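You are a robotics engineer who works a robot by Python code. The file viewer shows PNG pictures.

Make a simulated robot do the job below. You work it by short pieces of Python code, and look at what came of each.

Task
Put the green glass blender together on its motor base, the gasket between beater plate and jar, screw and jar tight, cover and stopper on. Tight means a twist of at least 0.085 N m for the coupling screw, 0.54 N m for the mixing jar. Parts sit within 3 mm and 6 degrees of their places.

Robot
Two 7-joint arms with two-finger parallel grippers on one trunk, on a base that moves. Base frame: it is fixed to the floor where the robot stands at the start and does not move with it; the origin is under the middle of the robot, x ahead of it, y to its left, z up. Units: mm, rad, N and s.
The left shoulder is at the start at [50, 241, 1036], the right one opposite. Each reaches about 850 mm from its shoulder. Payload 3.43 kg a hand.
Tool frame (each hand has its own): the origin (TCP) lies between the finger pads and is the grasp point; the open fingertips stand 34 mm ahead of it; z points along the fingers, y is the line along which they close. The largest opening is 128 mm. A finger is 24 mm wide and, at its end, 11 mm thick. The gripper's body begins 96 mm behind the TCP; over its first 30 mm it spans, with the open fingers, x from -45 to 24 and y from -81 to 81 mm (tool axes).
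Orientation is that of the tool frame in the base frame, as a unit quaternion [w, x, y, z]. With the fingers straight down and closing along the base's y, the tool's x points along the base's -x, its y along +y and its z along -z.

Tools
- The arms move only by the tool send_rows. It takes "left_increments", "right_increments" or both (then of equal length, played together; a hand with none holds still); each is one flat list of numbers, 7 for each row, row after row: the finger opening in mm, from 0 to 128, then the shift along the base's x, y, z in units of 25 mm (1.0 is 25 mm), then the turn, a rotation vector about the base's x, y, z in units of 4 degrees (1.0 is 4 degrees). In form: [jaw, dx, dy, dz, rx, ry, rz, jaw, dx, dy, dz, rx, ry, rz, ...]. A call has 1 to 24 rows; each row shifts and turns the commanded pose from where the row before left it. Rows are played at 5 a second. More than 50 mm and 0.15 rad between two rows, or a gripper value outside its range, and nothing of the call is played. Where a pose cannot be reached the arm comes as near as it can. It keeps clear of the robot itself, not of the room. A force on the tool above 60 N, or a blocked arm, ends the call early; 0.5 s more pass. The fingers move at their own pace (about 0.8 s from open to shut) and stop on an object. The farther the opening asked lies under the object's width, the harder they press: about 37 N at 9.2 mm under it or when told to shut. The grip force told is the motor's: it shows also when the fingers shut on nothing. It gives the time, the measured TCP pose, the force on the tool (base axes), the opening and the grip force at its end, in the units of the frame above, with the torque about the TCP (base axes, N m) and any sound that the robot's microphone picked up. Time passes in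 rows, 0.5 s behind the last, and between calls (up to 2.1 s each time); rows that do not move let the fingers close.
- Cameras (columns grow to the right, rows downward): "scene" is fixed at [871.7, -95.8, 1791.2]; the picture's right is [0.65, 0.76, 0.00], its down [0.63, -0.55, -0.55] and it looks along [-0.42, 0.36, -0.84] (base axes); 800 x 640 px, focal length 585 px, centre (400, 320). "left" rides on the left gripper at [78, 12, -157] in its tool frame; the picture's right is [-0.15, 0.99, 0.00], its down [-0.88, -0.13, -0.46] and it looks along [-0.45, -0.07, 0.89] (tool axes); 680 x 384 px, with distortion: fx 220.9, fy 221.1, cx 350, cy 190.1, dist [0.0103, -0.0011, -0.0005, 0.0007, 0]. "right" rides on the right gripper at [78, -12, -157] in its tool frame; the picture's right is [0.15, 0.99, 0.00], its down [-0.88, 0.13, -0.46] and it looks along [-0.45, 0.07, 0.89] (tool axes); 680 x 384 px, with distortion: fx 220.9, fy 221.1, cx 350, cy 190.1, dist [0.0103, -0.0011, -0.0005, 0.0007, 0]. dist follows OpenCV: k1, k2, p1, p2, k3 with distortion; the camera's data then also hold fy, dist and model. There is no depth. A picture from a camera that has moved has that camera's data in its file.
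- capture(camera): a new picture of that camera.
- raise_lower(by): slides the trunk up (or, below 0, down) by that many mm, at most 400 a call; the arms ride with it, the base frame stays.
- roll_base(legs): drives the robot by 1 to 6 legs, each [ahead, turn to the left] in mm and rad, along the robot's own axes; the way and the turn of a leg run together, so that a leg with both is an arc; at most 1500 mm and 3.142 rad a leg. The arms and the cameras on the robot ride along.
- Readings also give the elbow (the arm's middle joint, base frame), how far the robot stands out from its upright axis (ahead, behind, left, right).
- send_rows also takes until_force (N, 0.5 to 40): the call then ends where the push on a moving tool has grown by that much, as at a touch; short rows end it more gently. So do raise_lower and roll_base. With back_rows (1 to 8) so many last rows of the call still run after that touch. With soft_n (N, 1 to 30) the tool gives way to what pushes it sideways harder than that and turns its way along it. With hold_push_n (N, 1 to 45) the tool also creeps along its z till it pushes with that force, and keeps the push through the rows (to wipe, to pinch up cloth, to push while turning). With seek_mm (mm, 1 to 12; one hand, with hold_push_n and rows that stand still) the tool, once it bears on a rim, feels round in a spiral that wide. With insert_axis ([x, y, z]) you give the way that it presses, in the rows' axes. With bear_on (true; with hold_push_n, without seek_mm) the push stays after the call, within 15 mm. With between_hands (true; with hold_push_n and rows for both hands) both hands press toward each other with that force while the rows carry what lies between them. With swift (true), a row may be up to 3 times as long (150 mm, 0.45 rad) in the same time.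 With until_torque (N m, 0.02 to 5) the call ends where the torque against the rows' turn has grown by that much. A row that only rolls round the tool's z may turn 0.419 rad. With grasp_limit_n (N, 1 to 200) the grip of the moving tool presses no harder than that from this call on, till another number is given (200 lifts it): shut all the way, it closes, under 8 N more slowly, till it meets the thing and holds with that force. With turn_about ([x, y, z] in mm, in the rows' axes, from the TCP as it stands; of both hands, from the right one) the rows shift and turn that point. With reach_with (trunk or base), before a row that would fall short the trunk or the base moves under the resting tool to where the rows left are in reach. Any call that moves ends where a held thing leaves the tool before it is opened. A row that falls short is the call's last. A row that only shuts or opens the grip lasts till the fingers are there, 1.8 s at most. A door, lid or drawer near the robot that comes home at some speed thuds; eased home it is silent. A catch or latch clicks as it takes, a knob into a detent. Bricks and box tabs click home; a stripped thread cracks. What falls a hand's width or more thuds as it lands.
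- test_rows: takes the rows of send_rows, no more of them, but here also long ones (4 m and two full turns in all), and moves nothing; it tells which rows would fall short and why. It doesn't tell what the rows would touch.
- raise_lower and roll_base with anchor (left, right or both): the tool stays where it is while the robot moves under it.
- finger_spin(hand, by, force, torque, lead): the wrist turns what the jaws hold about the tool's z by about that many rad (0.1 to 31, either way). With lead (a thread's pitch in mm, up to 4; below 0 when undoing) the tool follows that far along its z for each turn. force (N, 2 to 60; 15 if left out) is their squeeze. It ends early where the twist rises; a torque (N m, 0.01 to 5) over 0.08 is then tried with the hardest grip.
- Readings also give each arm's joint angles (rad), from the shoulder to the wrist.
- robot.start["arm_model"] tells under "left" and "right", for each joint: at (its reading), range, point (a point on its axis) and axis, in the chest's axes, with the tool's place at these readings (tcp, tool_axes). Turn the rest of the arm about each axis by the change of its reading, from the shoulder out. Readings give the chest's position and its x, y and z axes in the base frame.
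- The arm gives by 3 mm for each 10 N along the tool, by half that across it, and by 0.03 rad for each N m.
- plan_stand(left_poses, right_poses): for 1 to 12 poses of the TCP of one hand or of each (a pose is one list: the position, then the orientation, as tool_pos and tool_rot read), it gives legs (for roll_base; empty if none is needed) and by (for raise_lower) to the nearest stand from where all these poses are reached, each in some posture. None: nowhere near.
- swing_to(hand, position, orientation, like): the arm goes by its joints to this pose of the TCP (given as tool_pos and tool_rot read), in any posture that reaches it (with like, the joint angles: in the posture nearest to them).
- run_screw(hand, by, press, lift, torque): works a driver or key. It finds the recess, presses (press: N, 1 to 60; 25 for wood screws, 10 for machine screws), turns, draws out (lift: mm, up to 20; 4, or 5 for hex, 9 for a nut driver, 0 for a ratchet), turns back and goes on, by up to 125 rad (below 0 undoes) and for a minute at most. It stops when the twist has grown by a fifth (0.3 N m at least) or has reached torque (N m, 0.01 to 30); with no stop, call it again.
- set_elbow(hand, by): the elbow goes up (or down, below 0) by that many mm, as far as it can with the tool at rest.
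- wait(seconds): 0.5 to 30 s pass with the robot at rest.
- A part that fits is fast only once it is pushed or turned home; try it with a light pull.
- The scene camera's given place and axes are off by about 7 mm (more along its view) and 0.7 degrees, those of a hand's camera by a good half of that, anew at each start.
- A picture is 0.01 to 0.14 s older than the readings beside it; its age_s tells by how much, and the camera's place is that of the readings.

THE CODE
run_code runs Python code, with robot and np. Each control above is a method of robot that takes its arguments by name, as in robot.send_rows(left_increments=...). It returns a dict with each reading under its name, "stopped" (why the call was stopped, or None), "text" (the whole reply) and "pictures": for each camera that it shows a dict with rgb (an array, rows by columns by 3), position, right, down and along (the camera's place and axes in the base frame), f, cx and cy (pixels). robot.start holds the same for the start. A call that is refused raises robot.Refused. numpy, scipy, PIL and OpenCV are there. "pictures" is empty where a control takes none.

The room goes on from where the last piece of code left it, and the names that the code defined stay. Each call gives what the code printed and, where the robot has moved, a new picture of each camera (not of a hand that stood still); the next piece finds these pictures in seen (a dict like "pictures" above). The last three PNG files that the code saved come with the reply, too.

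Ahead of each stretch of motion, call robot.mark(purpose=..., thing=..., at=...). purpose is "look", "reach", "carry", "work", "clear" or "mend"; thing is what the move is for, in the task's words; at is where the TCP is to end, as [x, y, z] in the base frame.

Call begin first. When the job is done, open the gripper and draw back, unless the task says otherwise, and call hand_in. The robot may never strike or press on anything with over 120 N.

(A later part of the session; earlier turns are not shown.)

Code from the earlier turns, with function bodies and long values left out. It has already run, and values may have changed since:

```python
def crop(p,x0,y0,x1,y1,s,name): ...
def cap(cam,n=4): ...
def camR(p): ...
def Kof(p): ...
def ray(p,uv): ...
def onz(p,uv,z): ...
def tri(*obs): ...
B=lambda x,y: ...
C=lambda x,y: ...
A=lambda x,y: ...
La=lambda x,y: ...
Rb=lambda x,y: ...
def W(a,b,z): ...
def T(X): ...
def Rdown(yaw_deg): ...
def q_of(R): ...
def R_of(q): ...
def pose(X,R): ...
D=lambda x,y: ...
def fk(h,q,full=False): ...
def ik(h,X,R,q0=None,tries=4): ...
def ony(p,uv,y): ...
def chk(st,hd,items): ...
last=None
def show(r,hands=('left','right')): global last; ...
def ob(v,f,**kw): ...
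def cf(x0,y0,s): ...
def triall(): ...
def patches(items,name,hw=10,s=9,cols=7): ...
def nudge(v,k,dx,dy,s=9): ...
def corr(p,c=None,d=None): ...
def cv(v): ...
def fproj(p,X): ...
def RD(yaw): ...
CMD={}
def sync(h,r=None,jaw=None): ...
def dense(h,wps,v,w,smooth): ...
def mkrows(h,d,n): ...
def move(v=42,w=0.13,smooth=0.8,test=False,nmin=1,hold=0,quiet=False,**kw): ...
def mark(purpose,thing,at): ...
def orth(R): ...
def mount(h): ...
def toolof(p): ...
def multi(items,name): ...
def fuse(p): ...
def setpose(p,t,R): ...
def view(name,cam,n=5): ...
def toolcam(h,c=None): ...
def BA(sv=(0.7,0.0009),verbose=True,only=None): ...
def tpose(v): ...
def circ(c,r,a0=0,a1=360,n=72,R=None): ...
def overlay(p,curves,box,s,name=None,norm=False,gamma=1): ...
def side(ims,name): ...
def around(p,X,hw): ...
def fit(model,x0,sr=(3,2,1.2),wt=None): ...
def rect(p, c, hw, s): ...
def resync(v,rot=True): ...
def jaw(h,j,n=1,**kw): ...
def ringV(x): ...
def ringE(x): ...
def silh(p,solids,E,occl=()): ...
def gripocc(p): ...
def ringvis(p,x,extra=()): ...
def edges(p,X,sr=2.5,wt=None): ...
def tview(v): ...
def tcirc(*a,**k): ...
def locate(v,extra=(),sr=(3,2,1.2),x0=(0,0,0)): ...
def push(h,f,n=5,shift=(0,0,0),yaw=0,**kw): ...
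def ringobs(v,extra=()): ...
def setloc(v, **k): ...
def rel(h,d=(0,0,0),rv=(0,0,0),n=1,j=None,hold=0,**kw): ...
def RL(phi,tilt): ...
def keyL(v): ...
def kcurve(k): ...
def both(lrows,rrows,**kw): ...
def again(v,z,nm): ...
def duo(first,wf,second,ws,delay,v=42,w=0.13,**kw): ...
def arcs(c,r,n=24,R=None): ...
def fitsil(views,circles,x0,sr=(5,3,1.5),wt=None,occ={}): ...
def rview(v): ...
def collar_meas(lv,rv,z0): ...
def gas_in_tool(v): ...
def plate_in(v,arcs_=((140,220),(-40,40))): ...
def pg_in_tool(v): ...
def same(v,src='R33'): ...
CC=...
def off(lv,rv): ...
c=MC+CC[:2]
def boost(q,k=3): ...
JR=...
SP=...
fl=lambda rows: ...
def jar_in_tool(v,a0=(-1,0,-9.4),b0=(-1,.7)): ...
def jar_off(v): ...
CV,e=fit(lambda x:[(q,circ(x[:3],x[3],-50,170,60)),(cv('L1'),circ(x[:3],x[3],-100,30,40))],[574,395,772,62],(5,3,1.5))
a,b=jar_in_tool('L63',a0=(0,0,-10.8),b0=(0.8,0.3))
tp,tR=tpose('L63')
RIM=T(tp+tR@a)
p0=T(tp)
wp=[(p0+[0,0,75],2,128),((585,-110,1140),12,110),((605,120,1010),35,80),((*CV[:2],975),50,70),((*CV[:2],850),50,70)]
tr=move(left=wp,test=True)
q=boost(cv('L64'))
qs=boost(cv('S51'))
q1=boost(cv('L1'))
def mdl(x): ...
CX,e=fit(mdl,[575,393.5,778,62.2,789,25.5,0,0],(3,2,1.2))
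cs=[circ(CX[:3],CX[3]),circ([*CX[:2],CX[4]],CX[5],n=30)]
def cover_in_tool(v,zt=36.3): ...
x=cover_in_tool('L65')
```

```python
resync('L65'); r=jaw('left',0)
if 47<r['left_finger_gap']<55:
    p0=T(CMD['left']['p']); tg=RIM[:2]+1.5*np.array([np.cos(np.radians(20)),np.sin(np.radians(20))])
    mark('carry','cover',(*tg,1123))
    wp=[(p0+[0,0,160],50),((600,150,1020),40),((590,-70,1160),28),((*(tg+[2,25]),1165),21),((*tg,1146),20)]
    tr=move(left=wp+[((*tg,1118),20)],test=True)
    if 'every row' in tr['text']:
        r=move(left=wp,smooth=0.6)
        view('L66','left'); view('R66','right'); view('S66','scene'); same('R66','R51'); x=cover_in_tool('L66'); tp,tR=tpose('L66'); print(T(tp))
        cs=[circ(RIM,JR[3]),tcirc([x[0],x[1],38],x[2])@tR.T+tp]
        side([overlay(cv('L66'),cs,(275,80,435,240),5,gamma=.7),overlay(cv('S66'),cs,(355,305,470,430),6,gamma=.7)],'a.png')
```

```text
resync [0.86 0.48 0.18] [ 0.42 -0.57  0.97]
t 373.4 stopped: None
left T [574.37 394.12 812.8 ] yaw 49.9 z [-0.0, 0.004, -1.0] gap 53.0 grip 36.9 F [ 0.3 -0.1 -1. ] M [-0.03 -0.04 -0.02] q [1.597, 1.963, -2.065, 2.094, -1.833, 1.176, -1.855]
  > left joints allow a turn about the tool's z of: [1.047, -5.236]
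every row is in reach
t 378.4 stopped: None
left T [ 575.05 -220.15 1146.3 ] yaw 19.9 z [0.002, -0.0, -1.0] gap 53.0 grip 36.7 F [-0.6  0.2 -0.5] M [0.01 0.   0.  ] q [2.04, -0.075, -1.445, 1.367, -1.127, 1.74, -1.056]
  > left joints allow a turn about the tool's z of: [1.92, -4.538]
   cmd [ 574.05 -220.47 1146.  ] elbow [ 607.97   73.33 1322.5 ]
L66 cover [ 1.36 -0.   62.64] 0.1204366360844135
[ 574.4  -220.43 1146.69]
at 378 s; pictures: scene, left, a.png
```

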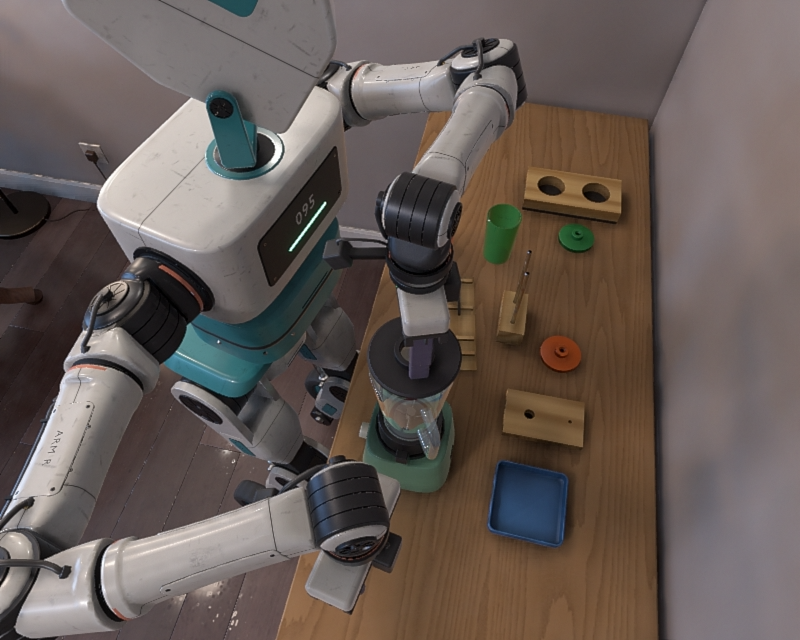

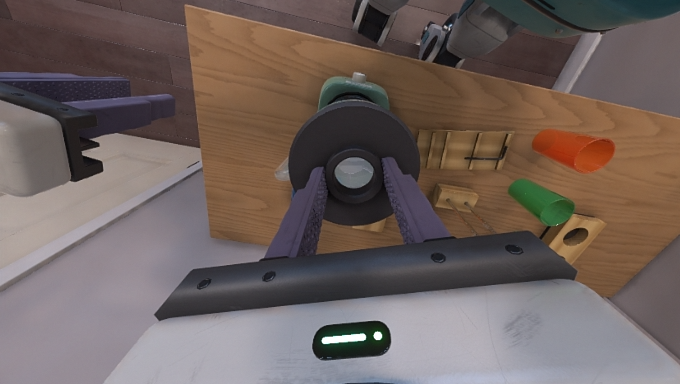

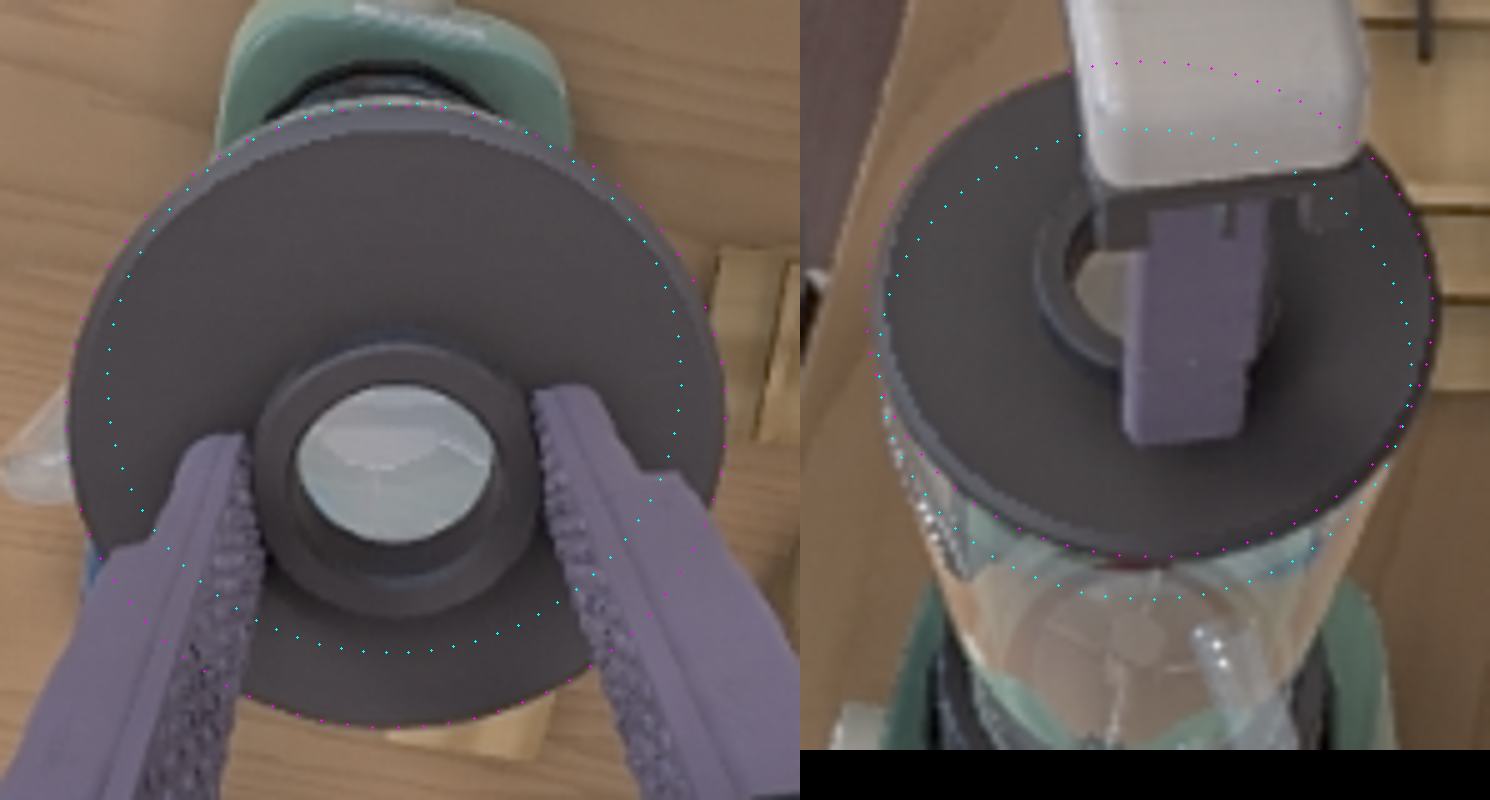

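```python
qs=boost(cv('S64')); RS,e=fit(lambda y:[(qs,circ([y[0],y[1],RIM[2]],y[2],-20,200,80)),(qs,circ([y[0],y[1],RIM[2]],y[2],200,340,40))],[*RIM[:2],60.5],(2,1.2,1)); print('rim',RS,e)
def cover_scene(v,z):
    qs=boost(cv(v)); y,e=fit(lambda y:[(qs,circ([y[0],y[1],z-37.3],y[2],a0,a1,30)) for a0,a1 in ((0,38),(115,185))]+[(qs,circ([y[0],y[1],z-39.8],y[2],195,350,60))],[*RIM[:2],62.5],(2,1.2,1)); print('cover',y,e,'off',y[:2]-RS[:2]); return y[:2]-RS[:2]
o1=cover_scene('S66',T(tp)[2]); o2=T(tp+tR@np.array([x[0],x[1],45]))[:2]-RIM[:2]; print(o2)
resync('L66'); p0=T(CMD['left']['p']); d_=-np.clip((o1+o2)/2,-1.5,1.5)
r=move(left=[(p0+[*d_*0.8,-5],20),(p0+[*d_*0.8,-28],20)],v=2,smooth=0,until_force=5)
view('L67','left'); view('S67','scene'); x=cover_in_tool('L67'); tp,tR=tpose('L67'); print(T(tp)); cover_scene('S67',T(tp)[2])
```

```text
rim [ 572.38 -219.94   60.4 ] 0.09624981892005023
cover [ 574.7  -220.68   62.91] 0.09941115242972731 off [ 2.32 -0.75]
[0.56 0.04]
resync [0.35 0.04 0.69] [-0.89 -1.69 -0.15]
t 381.5 stopped: stopped in row 13 (left hand): the force on the tool changed by as much as was asked; the commanded pose now lies on the row's line, as far along as the tool got
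left T [ 571.95 -220.94 1128.2 ] yaw 19.9 z [0.002, -0.0, -1.0] gap 53.0 grip 37.7 F [-0.56 -0.58  1.8 ] M [0.05 0.02 0.05] q [2.012, -0.07, -1.463, 1.408, -1.147, 1.707, -1.033]
  > left joints allow a turn about the tool's z of: [1.92, -4.538]
  > stopped in row 13 (left hand): the force on the tool changed by as much as was asked; the commanded pose now lies on the row's line, as far along as the tool got
   cmd [ 571.95 -220.94 1128.2 ] elbow [ 608.88   76.02 1315.7 ]
L67 cover [ 1.19 -0.11 62.58] 0.14788408346907708
[ 572.26 -220.92 1128.83]
cover [ 572.51 -221.77   62.87] 0.09955808877087549 off [ 0.13 -1.83]
at 381 s; pictures: scene, left
```

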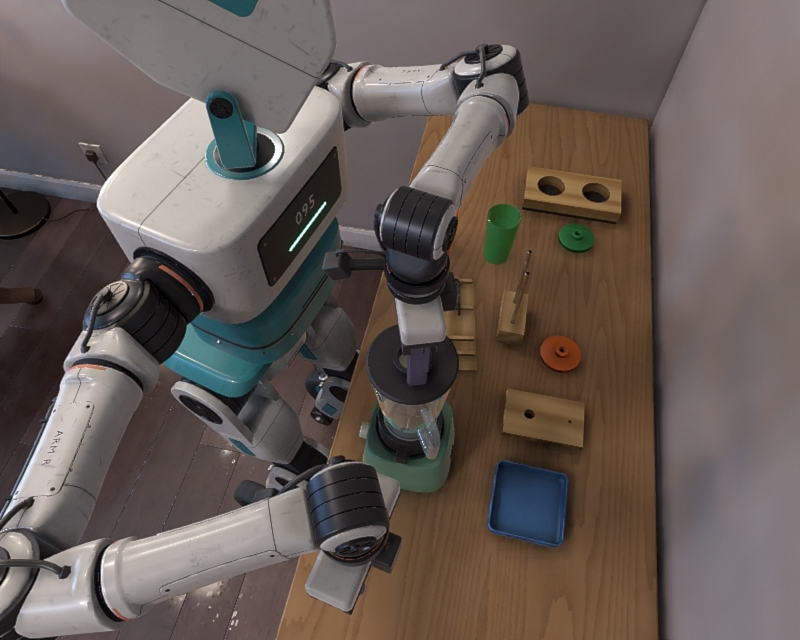

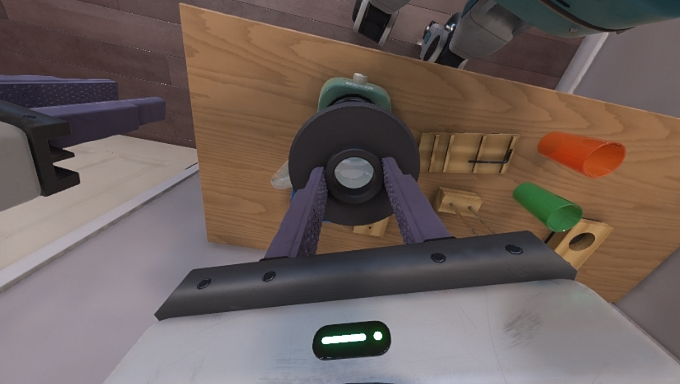

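```python
mark('work','cover',(*tg,1123))
r=push('left',25,n=9)
view('L68','left'); view('S68','scene'); x=cover_in_tool('L68'); tp,tR=tpose('L68'); print(T(tp)); cover_scene('S68',T(tp)[2])
```

```text
t 383.4 stopped: None
left T [ 571.   -221.35 1126.2 ] yaw 19.9 z [0.002, -0.002, -1.0] gap 53.0 grip 36.7 F [ 2.07 -3.07 24.1 ] M [ 0.29  0.07 -0.07] q [2.007, -0.07, -1.464, 1.41, -1.152, 1.703, -1.033]
  > left joints allow a turn about the tool's z of: [1.92, -4.538]
  > heard: snap
L68 cover [ 1.11  0.07 62.67] 0.14296834087800217
[ 572.03 -220.96 1126.27]
cover [ 572.46 -221.5    63.06] 0.10092390507222676 off [ 0.08 -1.56]
at 383 s; pictures: scene
```

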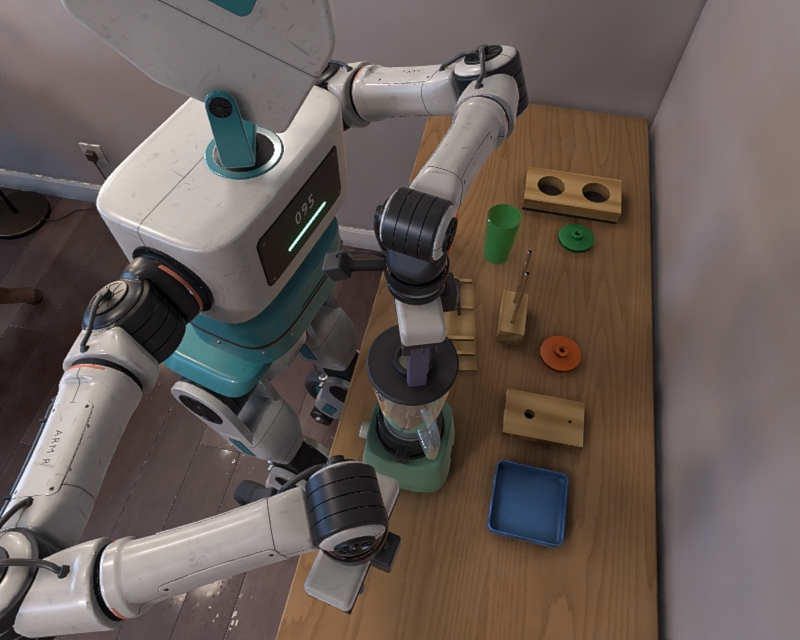

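```python
def pulltest(h,f=4):
    for i in range(4):
        fz=T(last[h+'_contact_force'])[2]
        if fz<-f+1: break
        r=rel(h,(0,0,min(0.27*(fz+f),7)),n=3 if i==0 else 2)
    return last
r=pulltest('left',4.5)
view('L69','left'); view('S69','scene'); tp,tR=tpose('L69'); print(T(tp)); cover_scene('S69',1126.27)
```

```text
t 384.2 stopped: None
left T [ 571.   -221.35 1126.2 ] yaw 19.9 z [0.002, -0.002, -1.0] gap 53.0 grip 37.3 F [ 1.69 -2.41  8.1 ] M [ 0.07  0.03 -0.07] q [2.007, -0.07, -1.463, 1.412, -1.152, 1.703, -1.03]
  > left joints allow a turn about the tool's z of: [1.92, -4.538]
t 384.8 stopped: None
left T [ 571.   -221.35 1126.2 ] yaw 19.9 z [0.002, -0.002, -1.0] gap 53.0 grip 37.7 F [ 0.35 -2.02  0.  ] M [-0.08 -0.02 -0.02] q [2.009, -0.068, -1.461, 1.414, -1.152, 1.705, -1.03]
  > left joints allow a turn about the tool's z of: [1.92, -4.538]
t 385.3 stopped: None
left T [ 571.   -221.35 1126.2 ] yaw 19.9 z [0.002, -0.002, -1.0] gap 53.0 grip 37.9 F [-0.17 -2.38 -2.6 ] M [-0.07 -0.04  0.04] q [2.009, -0.068, -1.463, 1.414, -1.152, 1.703, -1.03]
  > left joints allow a turn about the tool's z of: [1.92, -4.538]
t 385.9 stopped: None
left T [ 571.07 -221.27 1126.2 ] yaw 19.9 z [0.002, -0.002, -1.0] gap 53.0 grip 36.6 F [ 0.31 -2.74 -4.5 ] M [-0.13 -0.05  0.04] q [2.009, -0.068, -1.461, 1.415, -1.152, 1.703, -1.03]
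  > left joints allow a turn about the tool's z of: [1.92, -4.538]
[ 572.09 -220.88 1126.28]
cover [ 572.51 -221.42   63.04] 0.10197996867030241 off [ 0.13 -1.49]
at 386 s; pictures: scene
```

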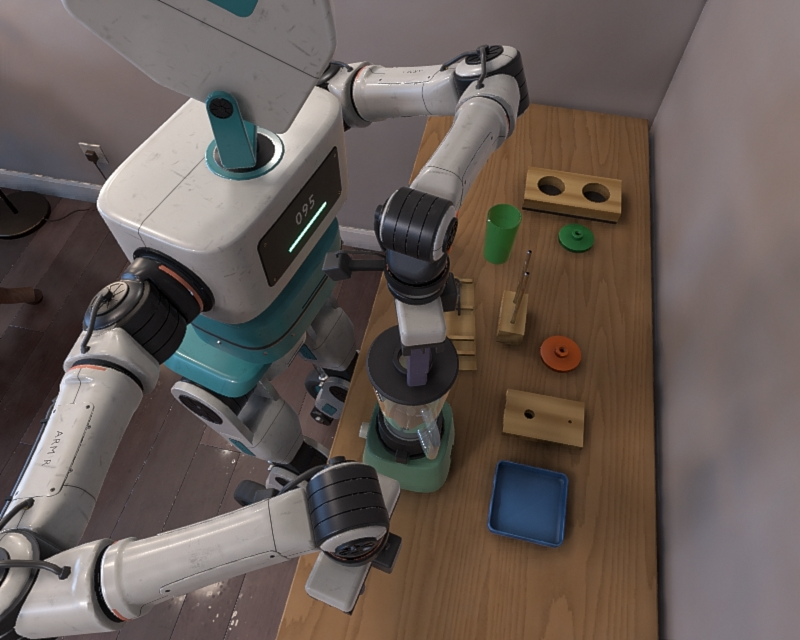

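```python
mark('clear','cover',(*tg,1165))
r=jaw('left',68)
view('L70','left'); x=cover_in_tool('L70',37.5); tp,tR=tpose('L70'); CVP=T(tp+tR@np.array([x[0],x[1],37.5])); print('cover top',CVP); resync('L70'); p0=T(tp)
wp=[(p0+[0,3,40],21,68),((590,-90,1160),30,68),((605,150,1010),55,68),((560,500,960),95,68),((*SP[:2],900),105,68),((*SP[:2],835),105,68)]
tr=move(left=wp+[((*SP[:2],805),105)],test=True)
if 'every row' in tr['text']:
    mark('reach','stopper',(*SP[:2],810))
    r=move(left=wp,smooth=0.6)
    view('L71','left'); view('S71','scene')
    q=cv('L71'); qs=cv('S51')
    S2,e=fit(lambda x:[(q,circ(x[:3],x[3],15,195,50)),(qs,circ([x[0]+x[4],x[1],x[2]],x[3],0,180,50))],[*SP,0],(4,2,1.2)); print(S2,e,T(tpose('L71')[0]))
    cs=[circ(S2[:3],S2[3],n=40),circ(S2[:3]-[0,0,10],S2[3],180,360,n=20),circ([*S2[:2],758],19,180,360,n=20)]
    side([overlay(q,cs,(315,125,395,200),8),overlay(qs,cs,(448,104,482,138),20,gamma=.7)],'a.png')
```

```text
t 387.1 stopped: None
left T [ 571.07 -221.27 1126.3 ] yaw 19.9 z [0.002, -0.002, -1.0] gap 68.2 grip 0.1 F [0.14 0.02 0.2 ] M [0.03 0.01 0.01] q [2.007, -0.07, -1.463, 1.412, -1.152, 1.705, -1.031]
  > left joints allow a turn about the tool's z of: [1.92, -4.538]
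L70 cover [ 0.76 -0.1  63.  ] 0.10604136626192959
cover top [ 571.48 -221.34 1088.89]
resync [  1.1    0.45 -11.94] [0.21 0.15 1.26]
every row is in reach
t 394.0 stopped: None
left T [525.91 692.3  836.9 ] yaw 104.9 z [-0.002, -0.004, -1.0] gap 68.2 grip 0.0 F [ 1.04  0.21 -0.4 ] M [0.01 0.03 0.01] q [1.834, 1.962, -2.049, 0.99, -1.525, 1.323, -2.039]
  > left joints allow a turn about the tool's z of: [0.873, -5.061]
   cmd [524.67 691.73 835.  ] elbow [ 320.88  482.8  1146.3 ]
[526.4  691.19 782.26  22.48  -1.15] 0.10060395904172723 [525.96 692.11 837.37]
at 394 s; pictures: scene, left, a.png
```

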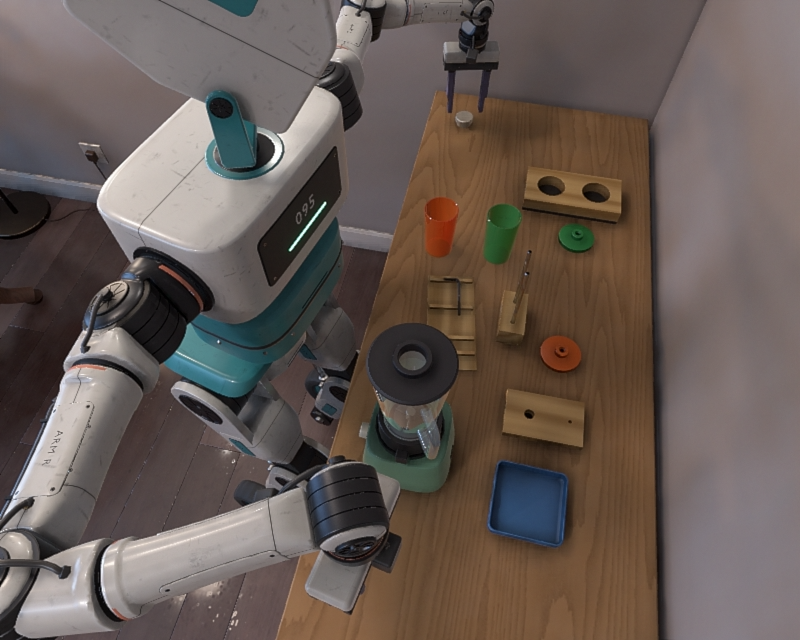

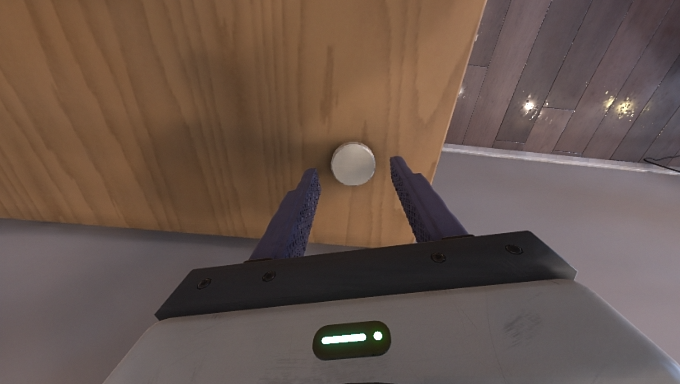

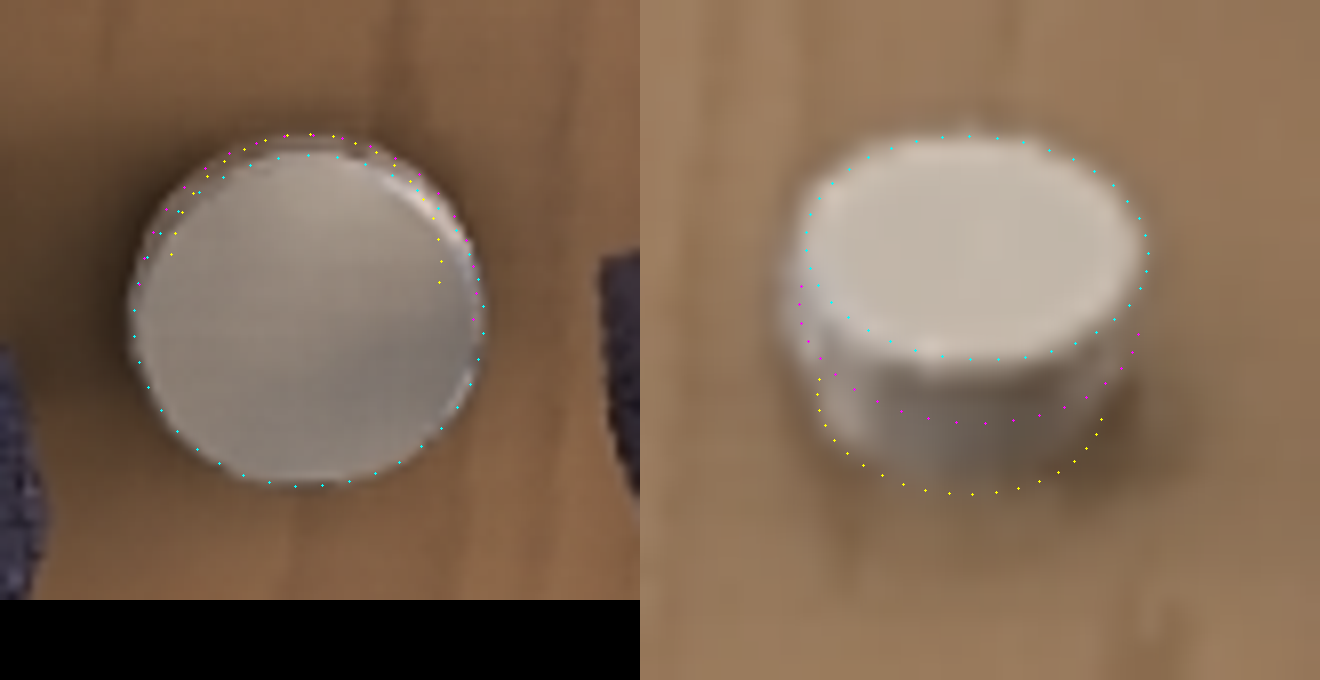

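```python
resync('L71')
r=move(left=[((*S2[:2],810.5),105,58)],v=10)
r=jaw('left',0)
view('L72','left'); zs=T(tpose('L72')[0])[2]-782.2; print('cap top at tool z',zs)
def stop_in_tool(v):
    q=tview(v); x,e=fit(lambda x:[(q,tcirc([x[0],x[1],zs+0.7],x[2],110,250,40)),(q,tcirc([x[0],x[1],zs+10],x[2],-55,55,30))],[0,0,23],(3,2,1.2)); print(v,'stopper',x,e); return x
x=stop_in_tool('L72')
if 41<r['left_finger_gap']<48:
    p0=T(CMD['left']['p']); tg=CVP[:2]+x[0]*np.array([np.cos(np.radians(40)),np.sin(np.radians(40))])
    mark('carry','stopper',(*tg,1143))
    wp=[(p0+[2,-8,70],103),((560,480,960),90),((600,150,1030),65),((590,-70,1172),48),((*(tg+[2,25]),1182),41),((*tg,1163),40)]
    tr=move(left=wp+[((*tg,1135),40)],test=True)
    if 'every row' in tr['text']:
        r=move(left=wp,smooth=0.6)
        view('L73','left'); view('S73','scene'); x=stop_in_tool('L73'); tp,tR=tpose('L73'); q=boost(cv('L73'))
        y,e=fit(lambda y:[(q,circ([y[0],y[1],y[2]-1],62.8,10,70,20)),(q,circ([y[0],y[1],y[2]-3.5],62.8,125,315,70))],CVP,(3,2,1.2)); sp_=T(tp+tR@np.array([x[0],x[1],zs+24])); print('cover',y,e,'plug',sp_)
        side([overlay(cv('L73'),[circ(y-[0,0,2],62.8)],(280,85,430,235),5,gamma=.7),overlay(cv('S73'),[],(355,305,470,430),6,gamma=.7)],'a.png')
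```

```text
resync [1.29 0.37 2.37] [-3.    1.23 -1.95]
t 395.5 stopped: None
left T [524.27 691.29 809.8 ] yaw 104.9 z [-0.001, -0.003, -1.0] gap 60.0 grip 0.1 F [ 0.06  0.08 -0.2 ] M [-0.01  0.01 -0.01] q [1.92, 1.948, -2.192, 0.949, -1.503, 1.258, -2.054]
  > left joints allow a turn about the tool's z of: [0.873, -5.061]
   cmd [526.4  691.19 810.5 ] elbow [ 328.04  481.14 1136.3 ]
t 396.7 stopped: None
left T [524.41 691.3  809.7 ] yaw 104.8 z [-0.001, -0.003, -1.0] gap 44.5 grip 37.6 F [ 0.4 -0.3 -1. ] M [0.   0.02 0.01] q [1.922, 1.948, -2.192, 0.949, -1.503, 1.258, -2.054]
  > left joints allow a turn about the tool's z of: [0.873, -5.061]
cap top at tool z 28.586392543680518
L72 stopper [-0.2   0.11 22.9 ] 0.16903964501995994
every row is in reach
t 403.1 stopped: None
left T [ 570.57 -220.77 1160.5 ] yaw 39.9 z [0.002, -0.006, -1.0] gap 44.5 grip 36.9 F [ 0.32 -0.74  0.3 ] M [ 0.   -0.03 -0.01] q [2.059, -0.082, -1.421, 1.342, -1.112, 1.765, -0.707]
  > left joints allow a turn about the tool's z of: [2.269, -4.189]
   cmd [ 571.33 -221.46 1163.  ] elbow [ 602.04   72.8  1330.6 ]
L73 stopper [-0.25  0.07 23.18] 0.11446294044923558
cover [ 571.75 -222.08 1090.28] 0.19435057937967246 plug [ 571.18 -220.98 1108.58]
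at 403 s; pictures: scene, left, a.png
```

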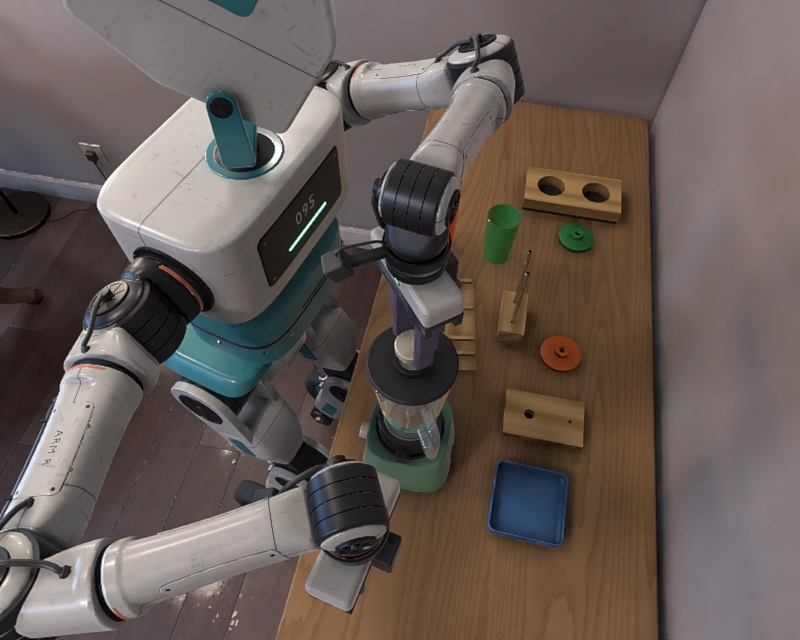

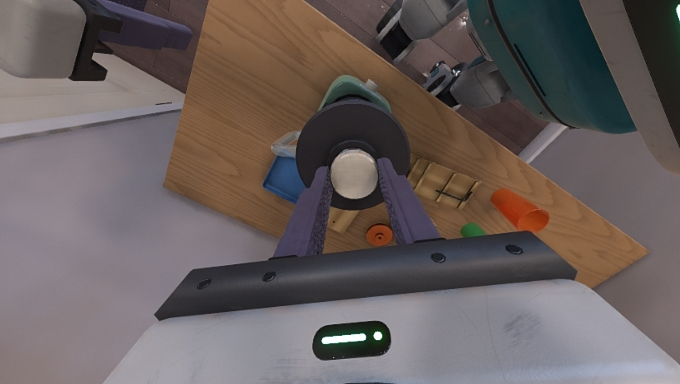

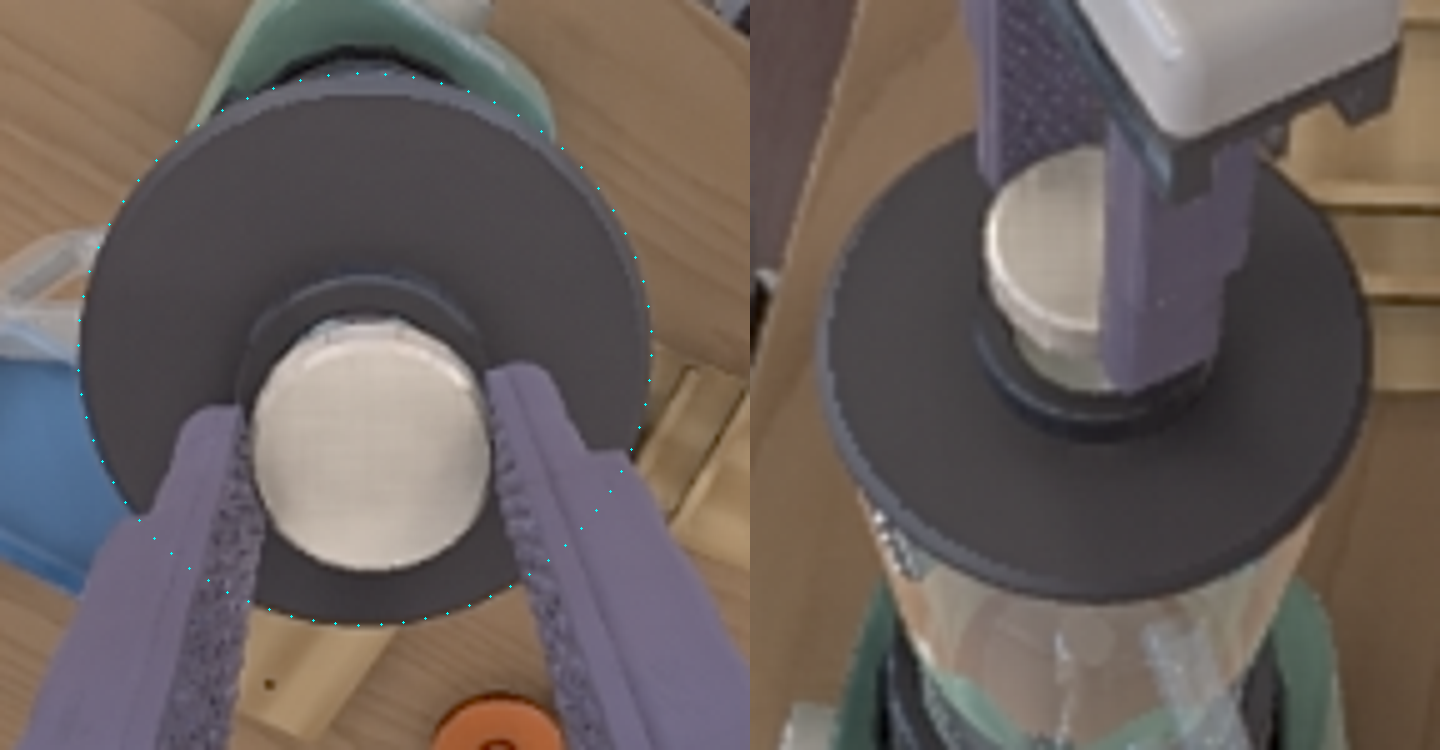

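```python
resync('L73'); p0=T(CMD['left']['p'])
r=move(left=[(p0+[0.4,-0.9,-2.5],40),(p0+[0.4,-0.9,-24],40)],v=1.6,smooth=0,until_force=4)
view('L74','left'); zc=T(tpose('L74')[0]); print('touch',zc); stop_in_tool('L74')
if zc[2]<1152:
    mark('work','stopper',(*tg,1143))
    r=push('left',20,n=9)
    view('L75','left'); view('S75','scene'); print(T(tpose('L75')[0])); stop_in_tool('L75')
    side([overlay(cv('L75'),[],(280,85,430,235),5,gamma=.7),overlay(cv('S75'),[],(355,305,470,430),6,gamma=.7)],'a.png')
```

```text
resync [-0.32  0.63 -1.84] [-6.68 -0.54 -0.22]
t 405.8 stopped: stopped in row 11 (left hand): the force on the tool changed by as much as was asked; the commanded pose now lies on the row's line, as far along as the tool got
left T [ 571.87 -220.88 1150.1 ] yaw 40.1 z [-0.002, 0.002, -1.0] gap 44.5 grip 36.7 F [ 0.58 -0.56 -0.1 ] M [-0.   -0.04  0.  ] q [2.044, -0.087, -1.435, 1.349, -1.122, 1.754, -0.703]
  > left joints allow a turn about the tool's z of: [2.269, -4.189]
  > stopped in row 11 (left hand): the force on the tool changed by as much as was asked; the commanded pose now lies on the row's line, as far along as the tool got
   cmd [ 571.87 -220.88 1150.1 ] elbow [ 604.39   69.77 1323.1 ]
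touch [ 572.28 -221.54 1150.58]
L74 stopper [-0.31  0.06 23.14] 0.10005835137222917
t 407.8 stopped: None
left T [ 571.47 -221.08 1142.4 ] yaw 39.9 z [0.006, -0.002, -1.0] gap 44.5 grip 36.4 F [ 2.42  3.69 20.2 ] M [ 0.03 -0.16 -0.05] q [2.03, -0.08, -1.443, 1.375, -1.138, 1.735, -0.693]
  > left joints allow a turn about the tool's z of: [2.269, -4.189]
  > heard: snap
[ 572.02 -221.22 1142.95]
L75 stopper [-0.33  0.05 23.15] 0.08859531115853471
at 408 s; pictures: scene, left, a.png
```

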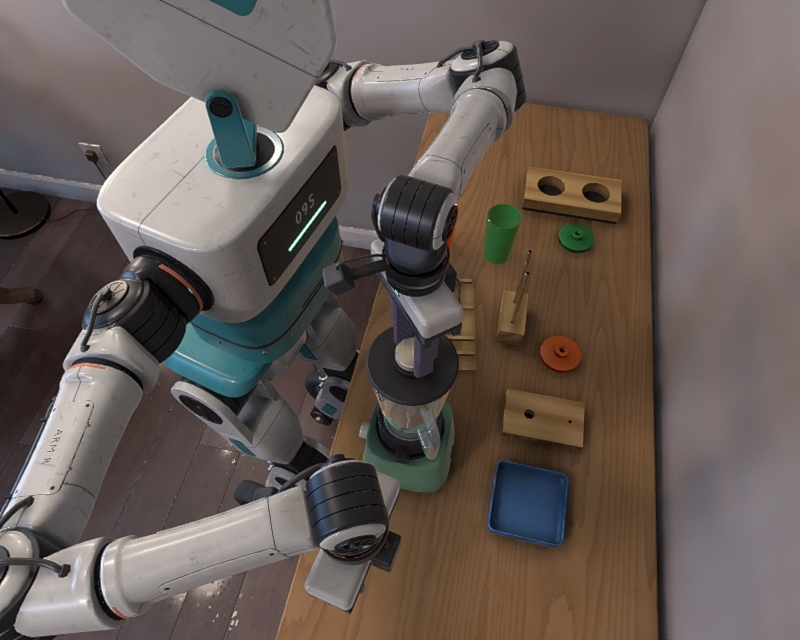

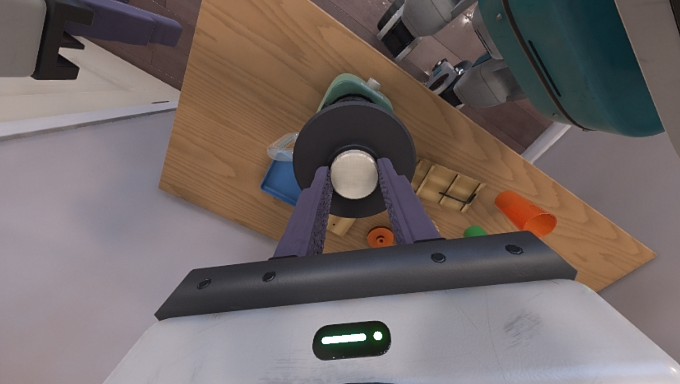

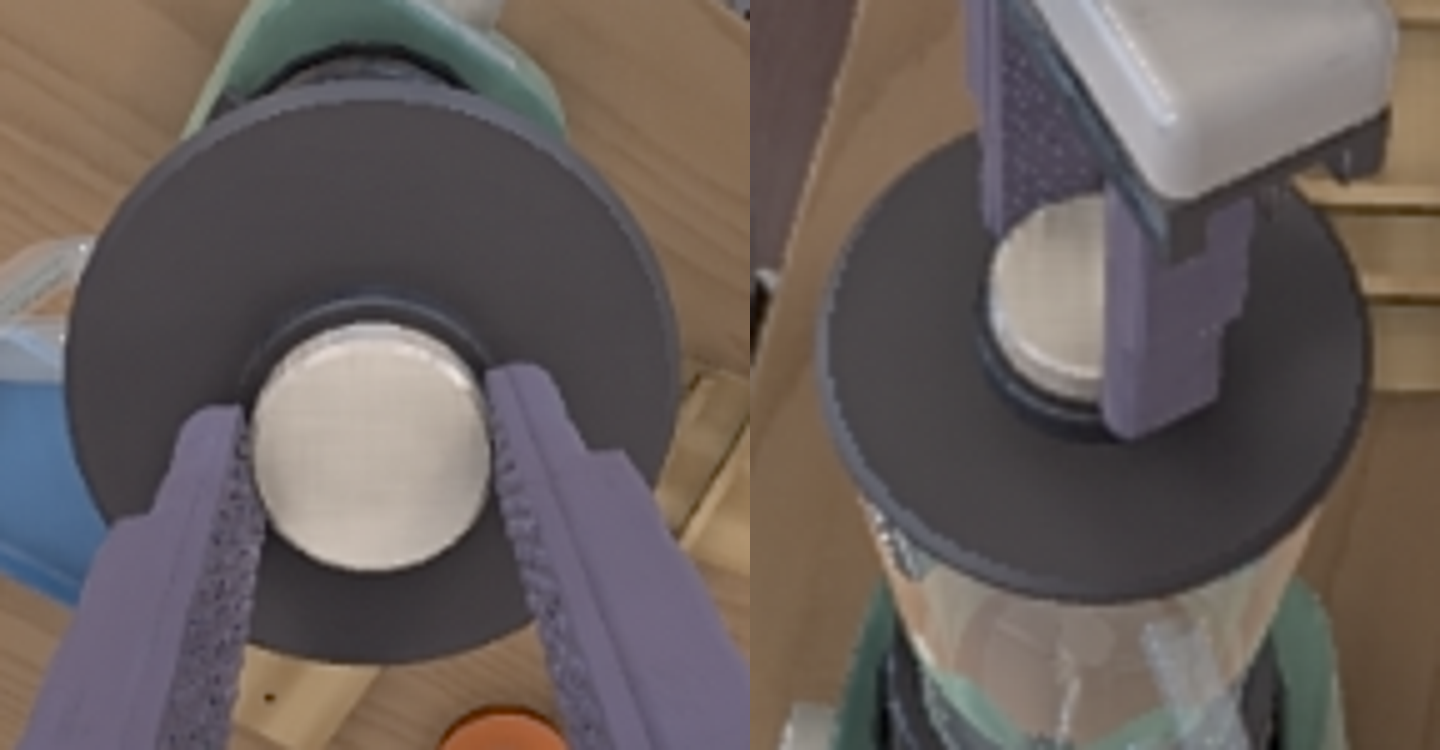

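```python
r=rel('left',(0,0,9.2),n=5)
fz=T(r['left_contact_force'])[2]
if fz>-1.8: r=rel('left',(0,0,(fz+2.8)/2.3),n=2)
view('L76','left'); view('S76','scene'); print(T(tpose('L76')[0])); stop_in_tool('L76')
```

```text
t 409.1 stopped: None
left T [ 572.03 -221.   1142.  ] yaw 39.9 z [0.004, 0.0, -1.0] gap 44.5 grip 37.0 F [1.55 1.21 0.3 ] M [-0.1  -0.19  0.04] q [2.032, -0.084, -1.442, 1.372, -1.136, 1.737, -0.691]
  > left joints allow a turn about the tool's z of: [2.269, -4.189]
t 409.9 stopped: None
left T [ 572.18 -221.62 1142.1 ] yaw 40.0 z [0.004, 0.002, -1.0] gap 44.5 grip 36.4 F [ 0.45  1.92 -6.  ] M [-0.03 -0.18  0.03] q [2.033, -0.086, -1.442, 1.368, -1.134, 1.738, -0.693]
  > left joints allow a turn about the tool's z of: [2.269, -4.189]
[ 571.64 -222.51 1143.11]
L76 stopper [-0.32  0.04 23.14] 0.09549327979307405
at 410 s; pictures: scene
```

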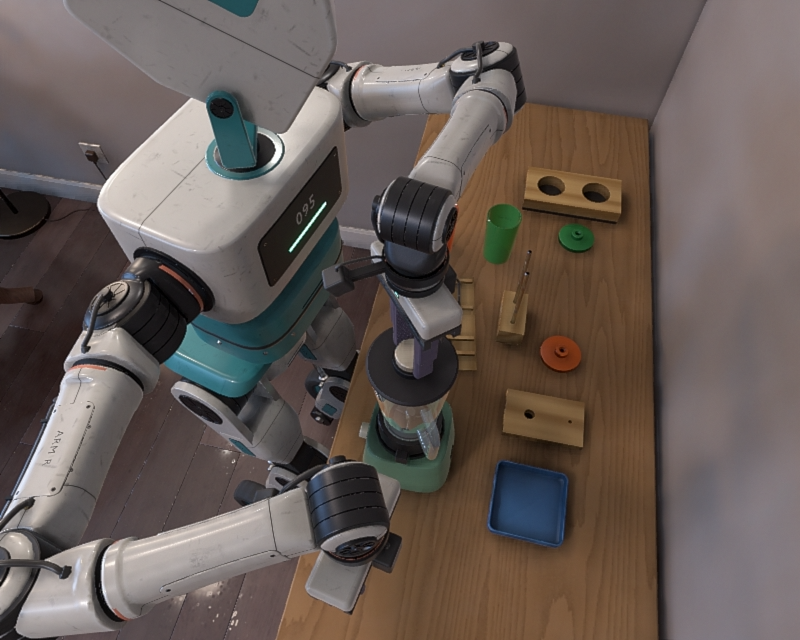

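```python
mark('clear','stopper',(600,30,1150))
r=jaw('left',66); sync('left'); p0=T(CMD['left']['p'])
wp=[(p0+[0,3,36],38,80),((590,-90,1178),15,110),((600,30,1150),0,110)]
tr=move(left=wp,test=True)
r=move(left=wp,smooth=0.5)
view('L77','left'); view('R77','right'); view('S77','scene'); same('R77','R51')
q=cv('L77'); qs=cv('S77')
cs=[circ([*CVP[:2],1087],62.8),circ([*CVP[:2],1114],23,n=30),circ([*c,CC[2]],51.7)]
side([overlay(q,cs,(0,120,270,330),3.2,gamma=.7),overlay(qs,cs,(350,310,475,500),4,gamma=.7)],'a.png')
side([overlay(cv('R77'),[],(430,55,680,260),3.2,gamma=.7),overlay(cv('R51'),[],(430,55,620,200),3.2,gamma=.7)],'b.png')
side([overlay(cv('S0'),[],(340,50,670,600),2),overlay(qs,[],(340,50,670,600),2)],'c.png')
```

```text
t 411.0 stopped: None
left T [ 572.   -221.36 1142.  ] yaw 39.9 z [0.002, 0.002, -1.0] gap 66.4 grip 0.1 F [0.3 0.4 0.4] M [ 0.01  0.02 -0.04] q [2.032, -0.086, -1.442, 1.368, -1.134, 1.74, -0.695]
  > left joints allow a turn about the tool's z of: [2.269, -4.189]
  > heard: pop
every row is in reach
t 413.4 stopped: None
left T [ 597.08   28.   1150.9 ] yaw 0.3 z [0.002, 0.006, -1.0] gap 109.2 grip 0.1 F [-0.26 -0.68  0.4 ] M [-0.01 -0.01 -0.03] q [2.073, 0.731, -1.408, 2.035, -1.0, 1.827, -1.497]
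  > left joints allow a turn about the tool's z of: [1.571, -5.061]
   cmd [ 600.   30. 1150.] elbow [ 598.77  316.04 1302.6 ]
at 413 s; pictures: scene, left, a.png, b.png, c.png
```

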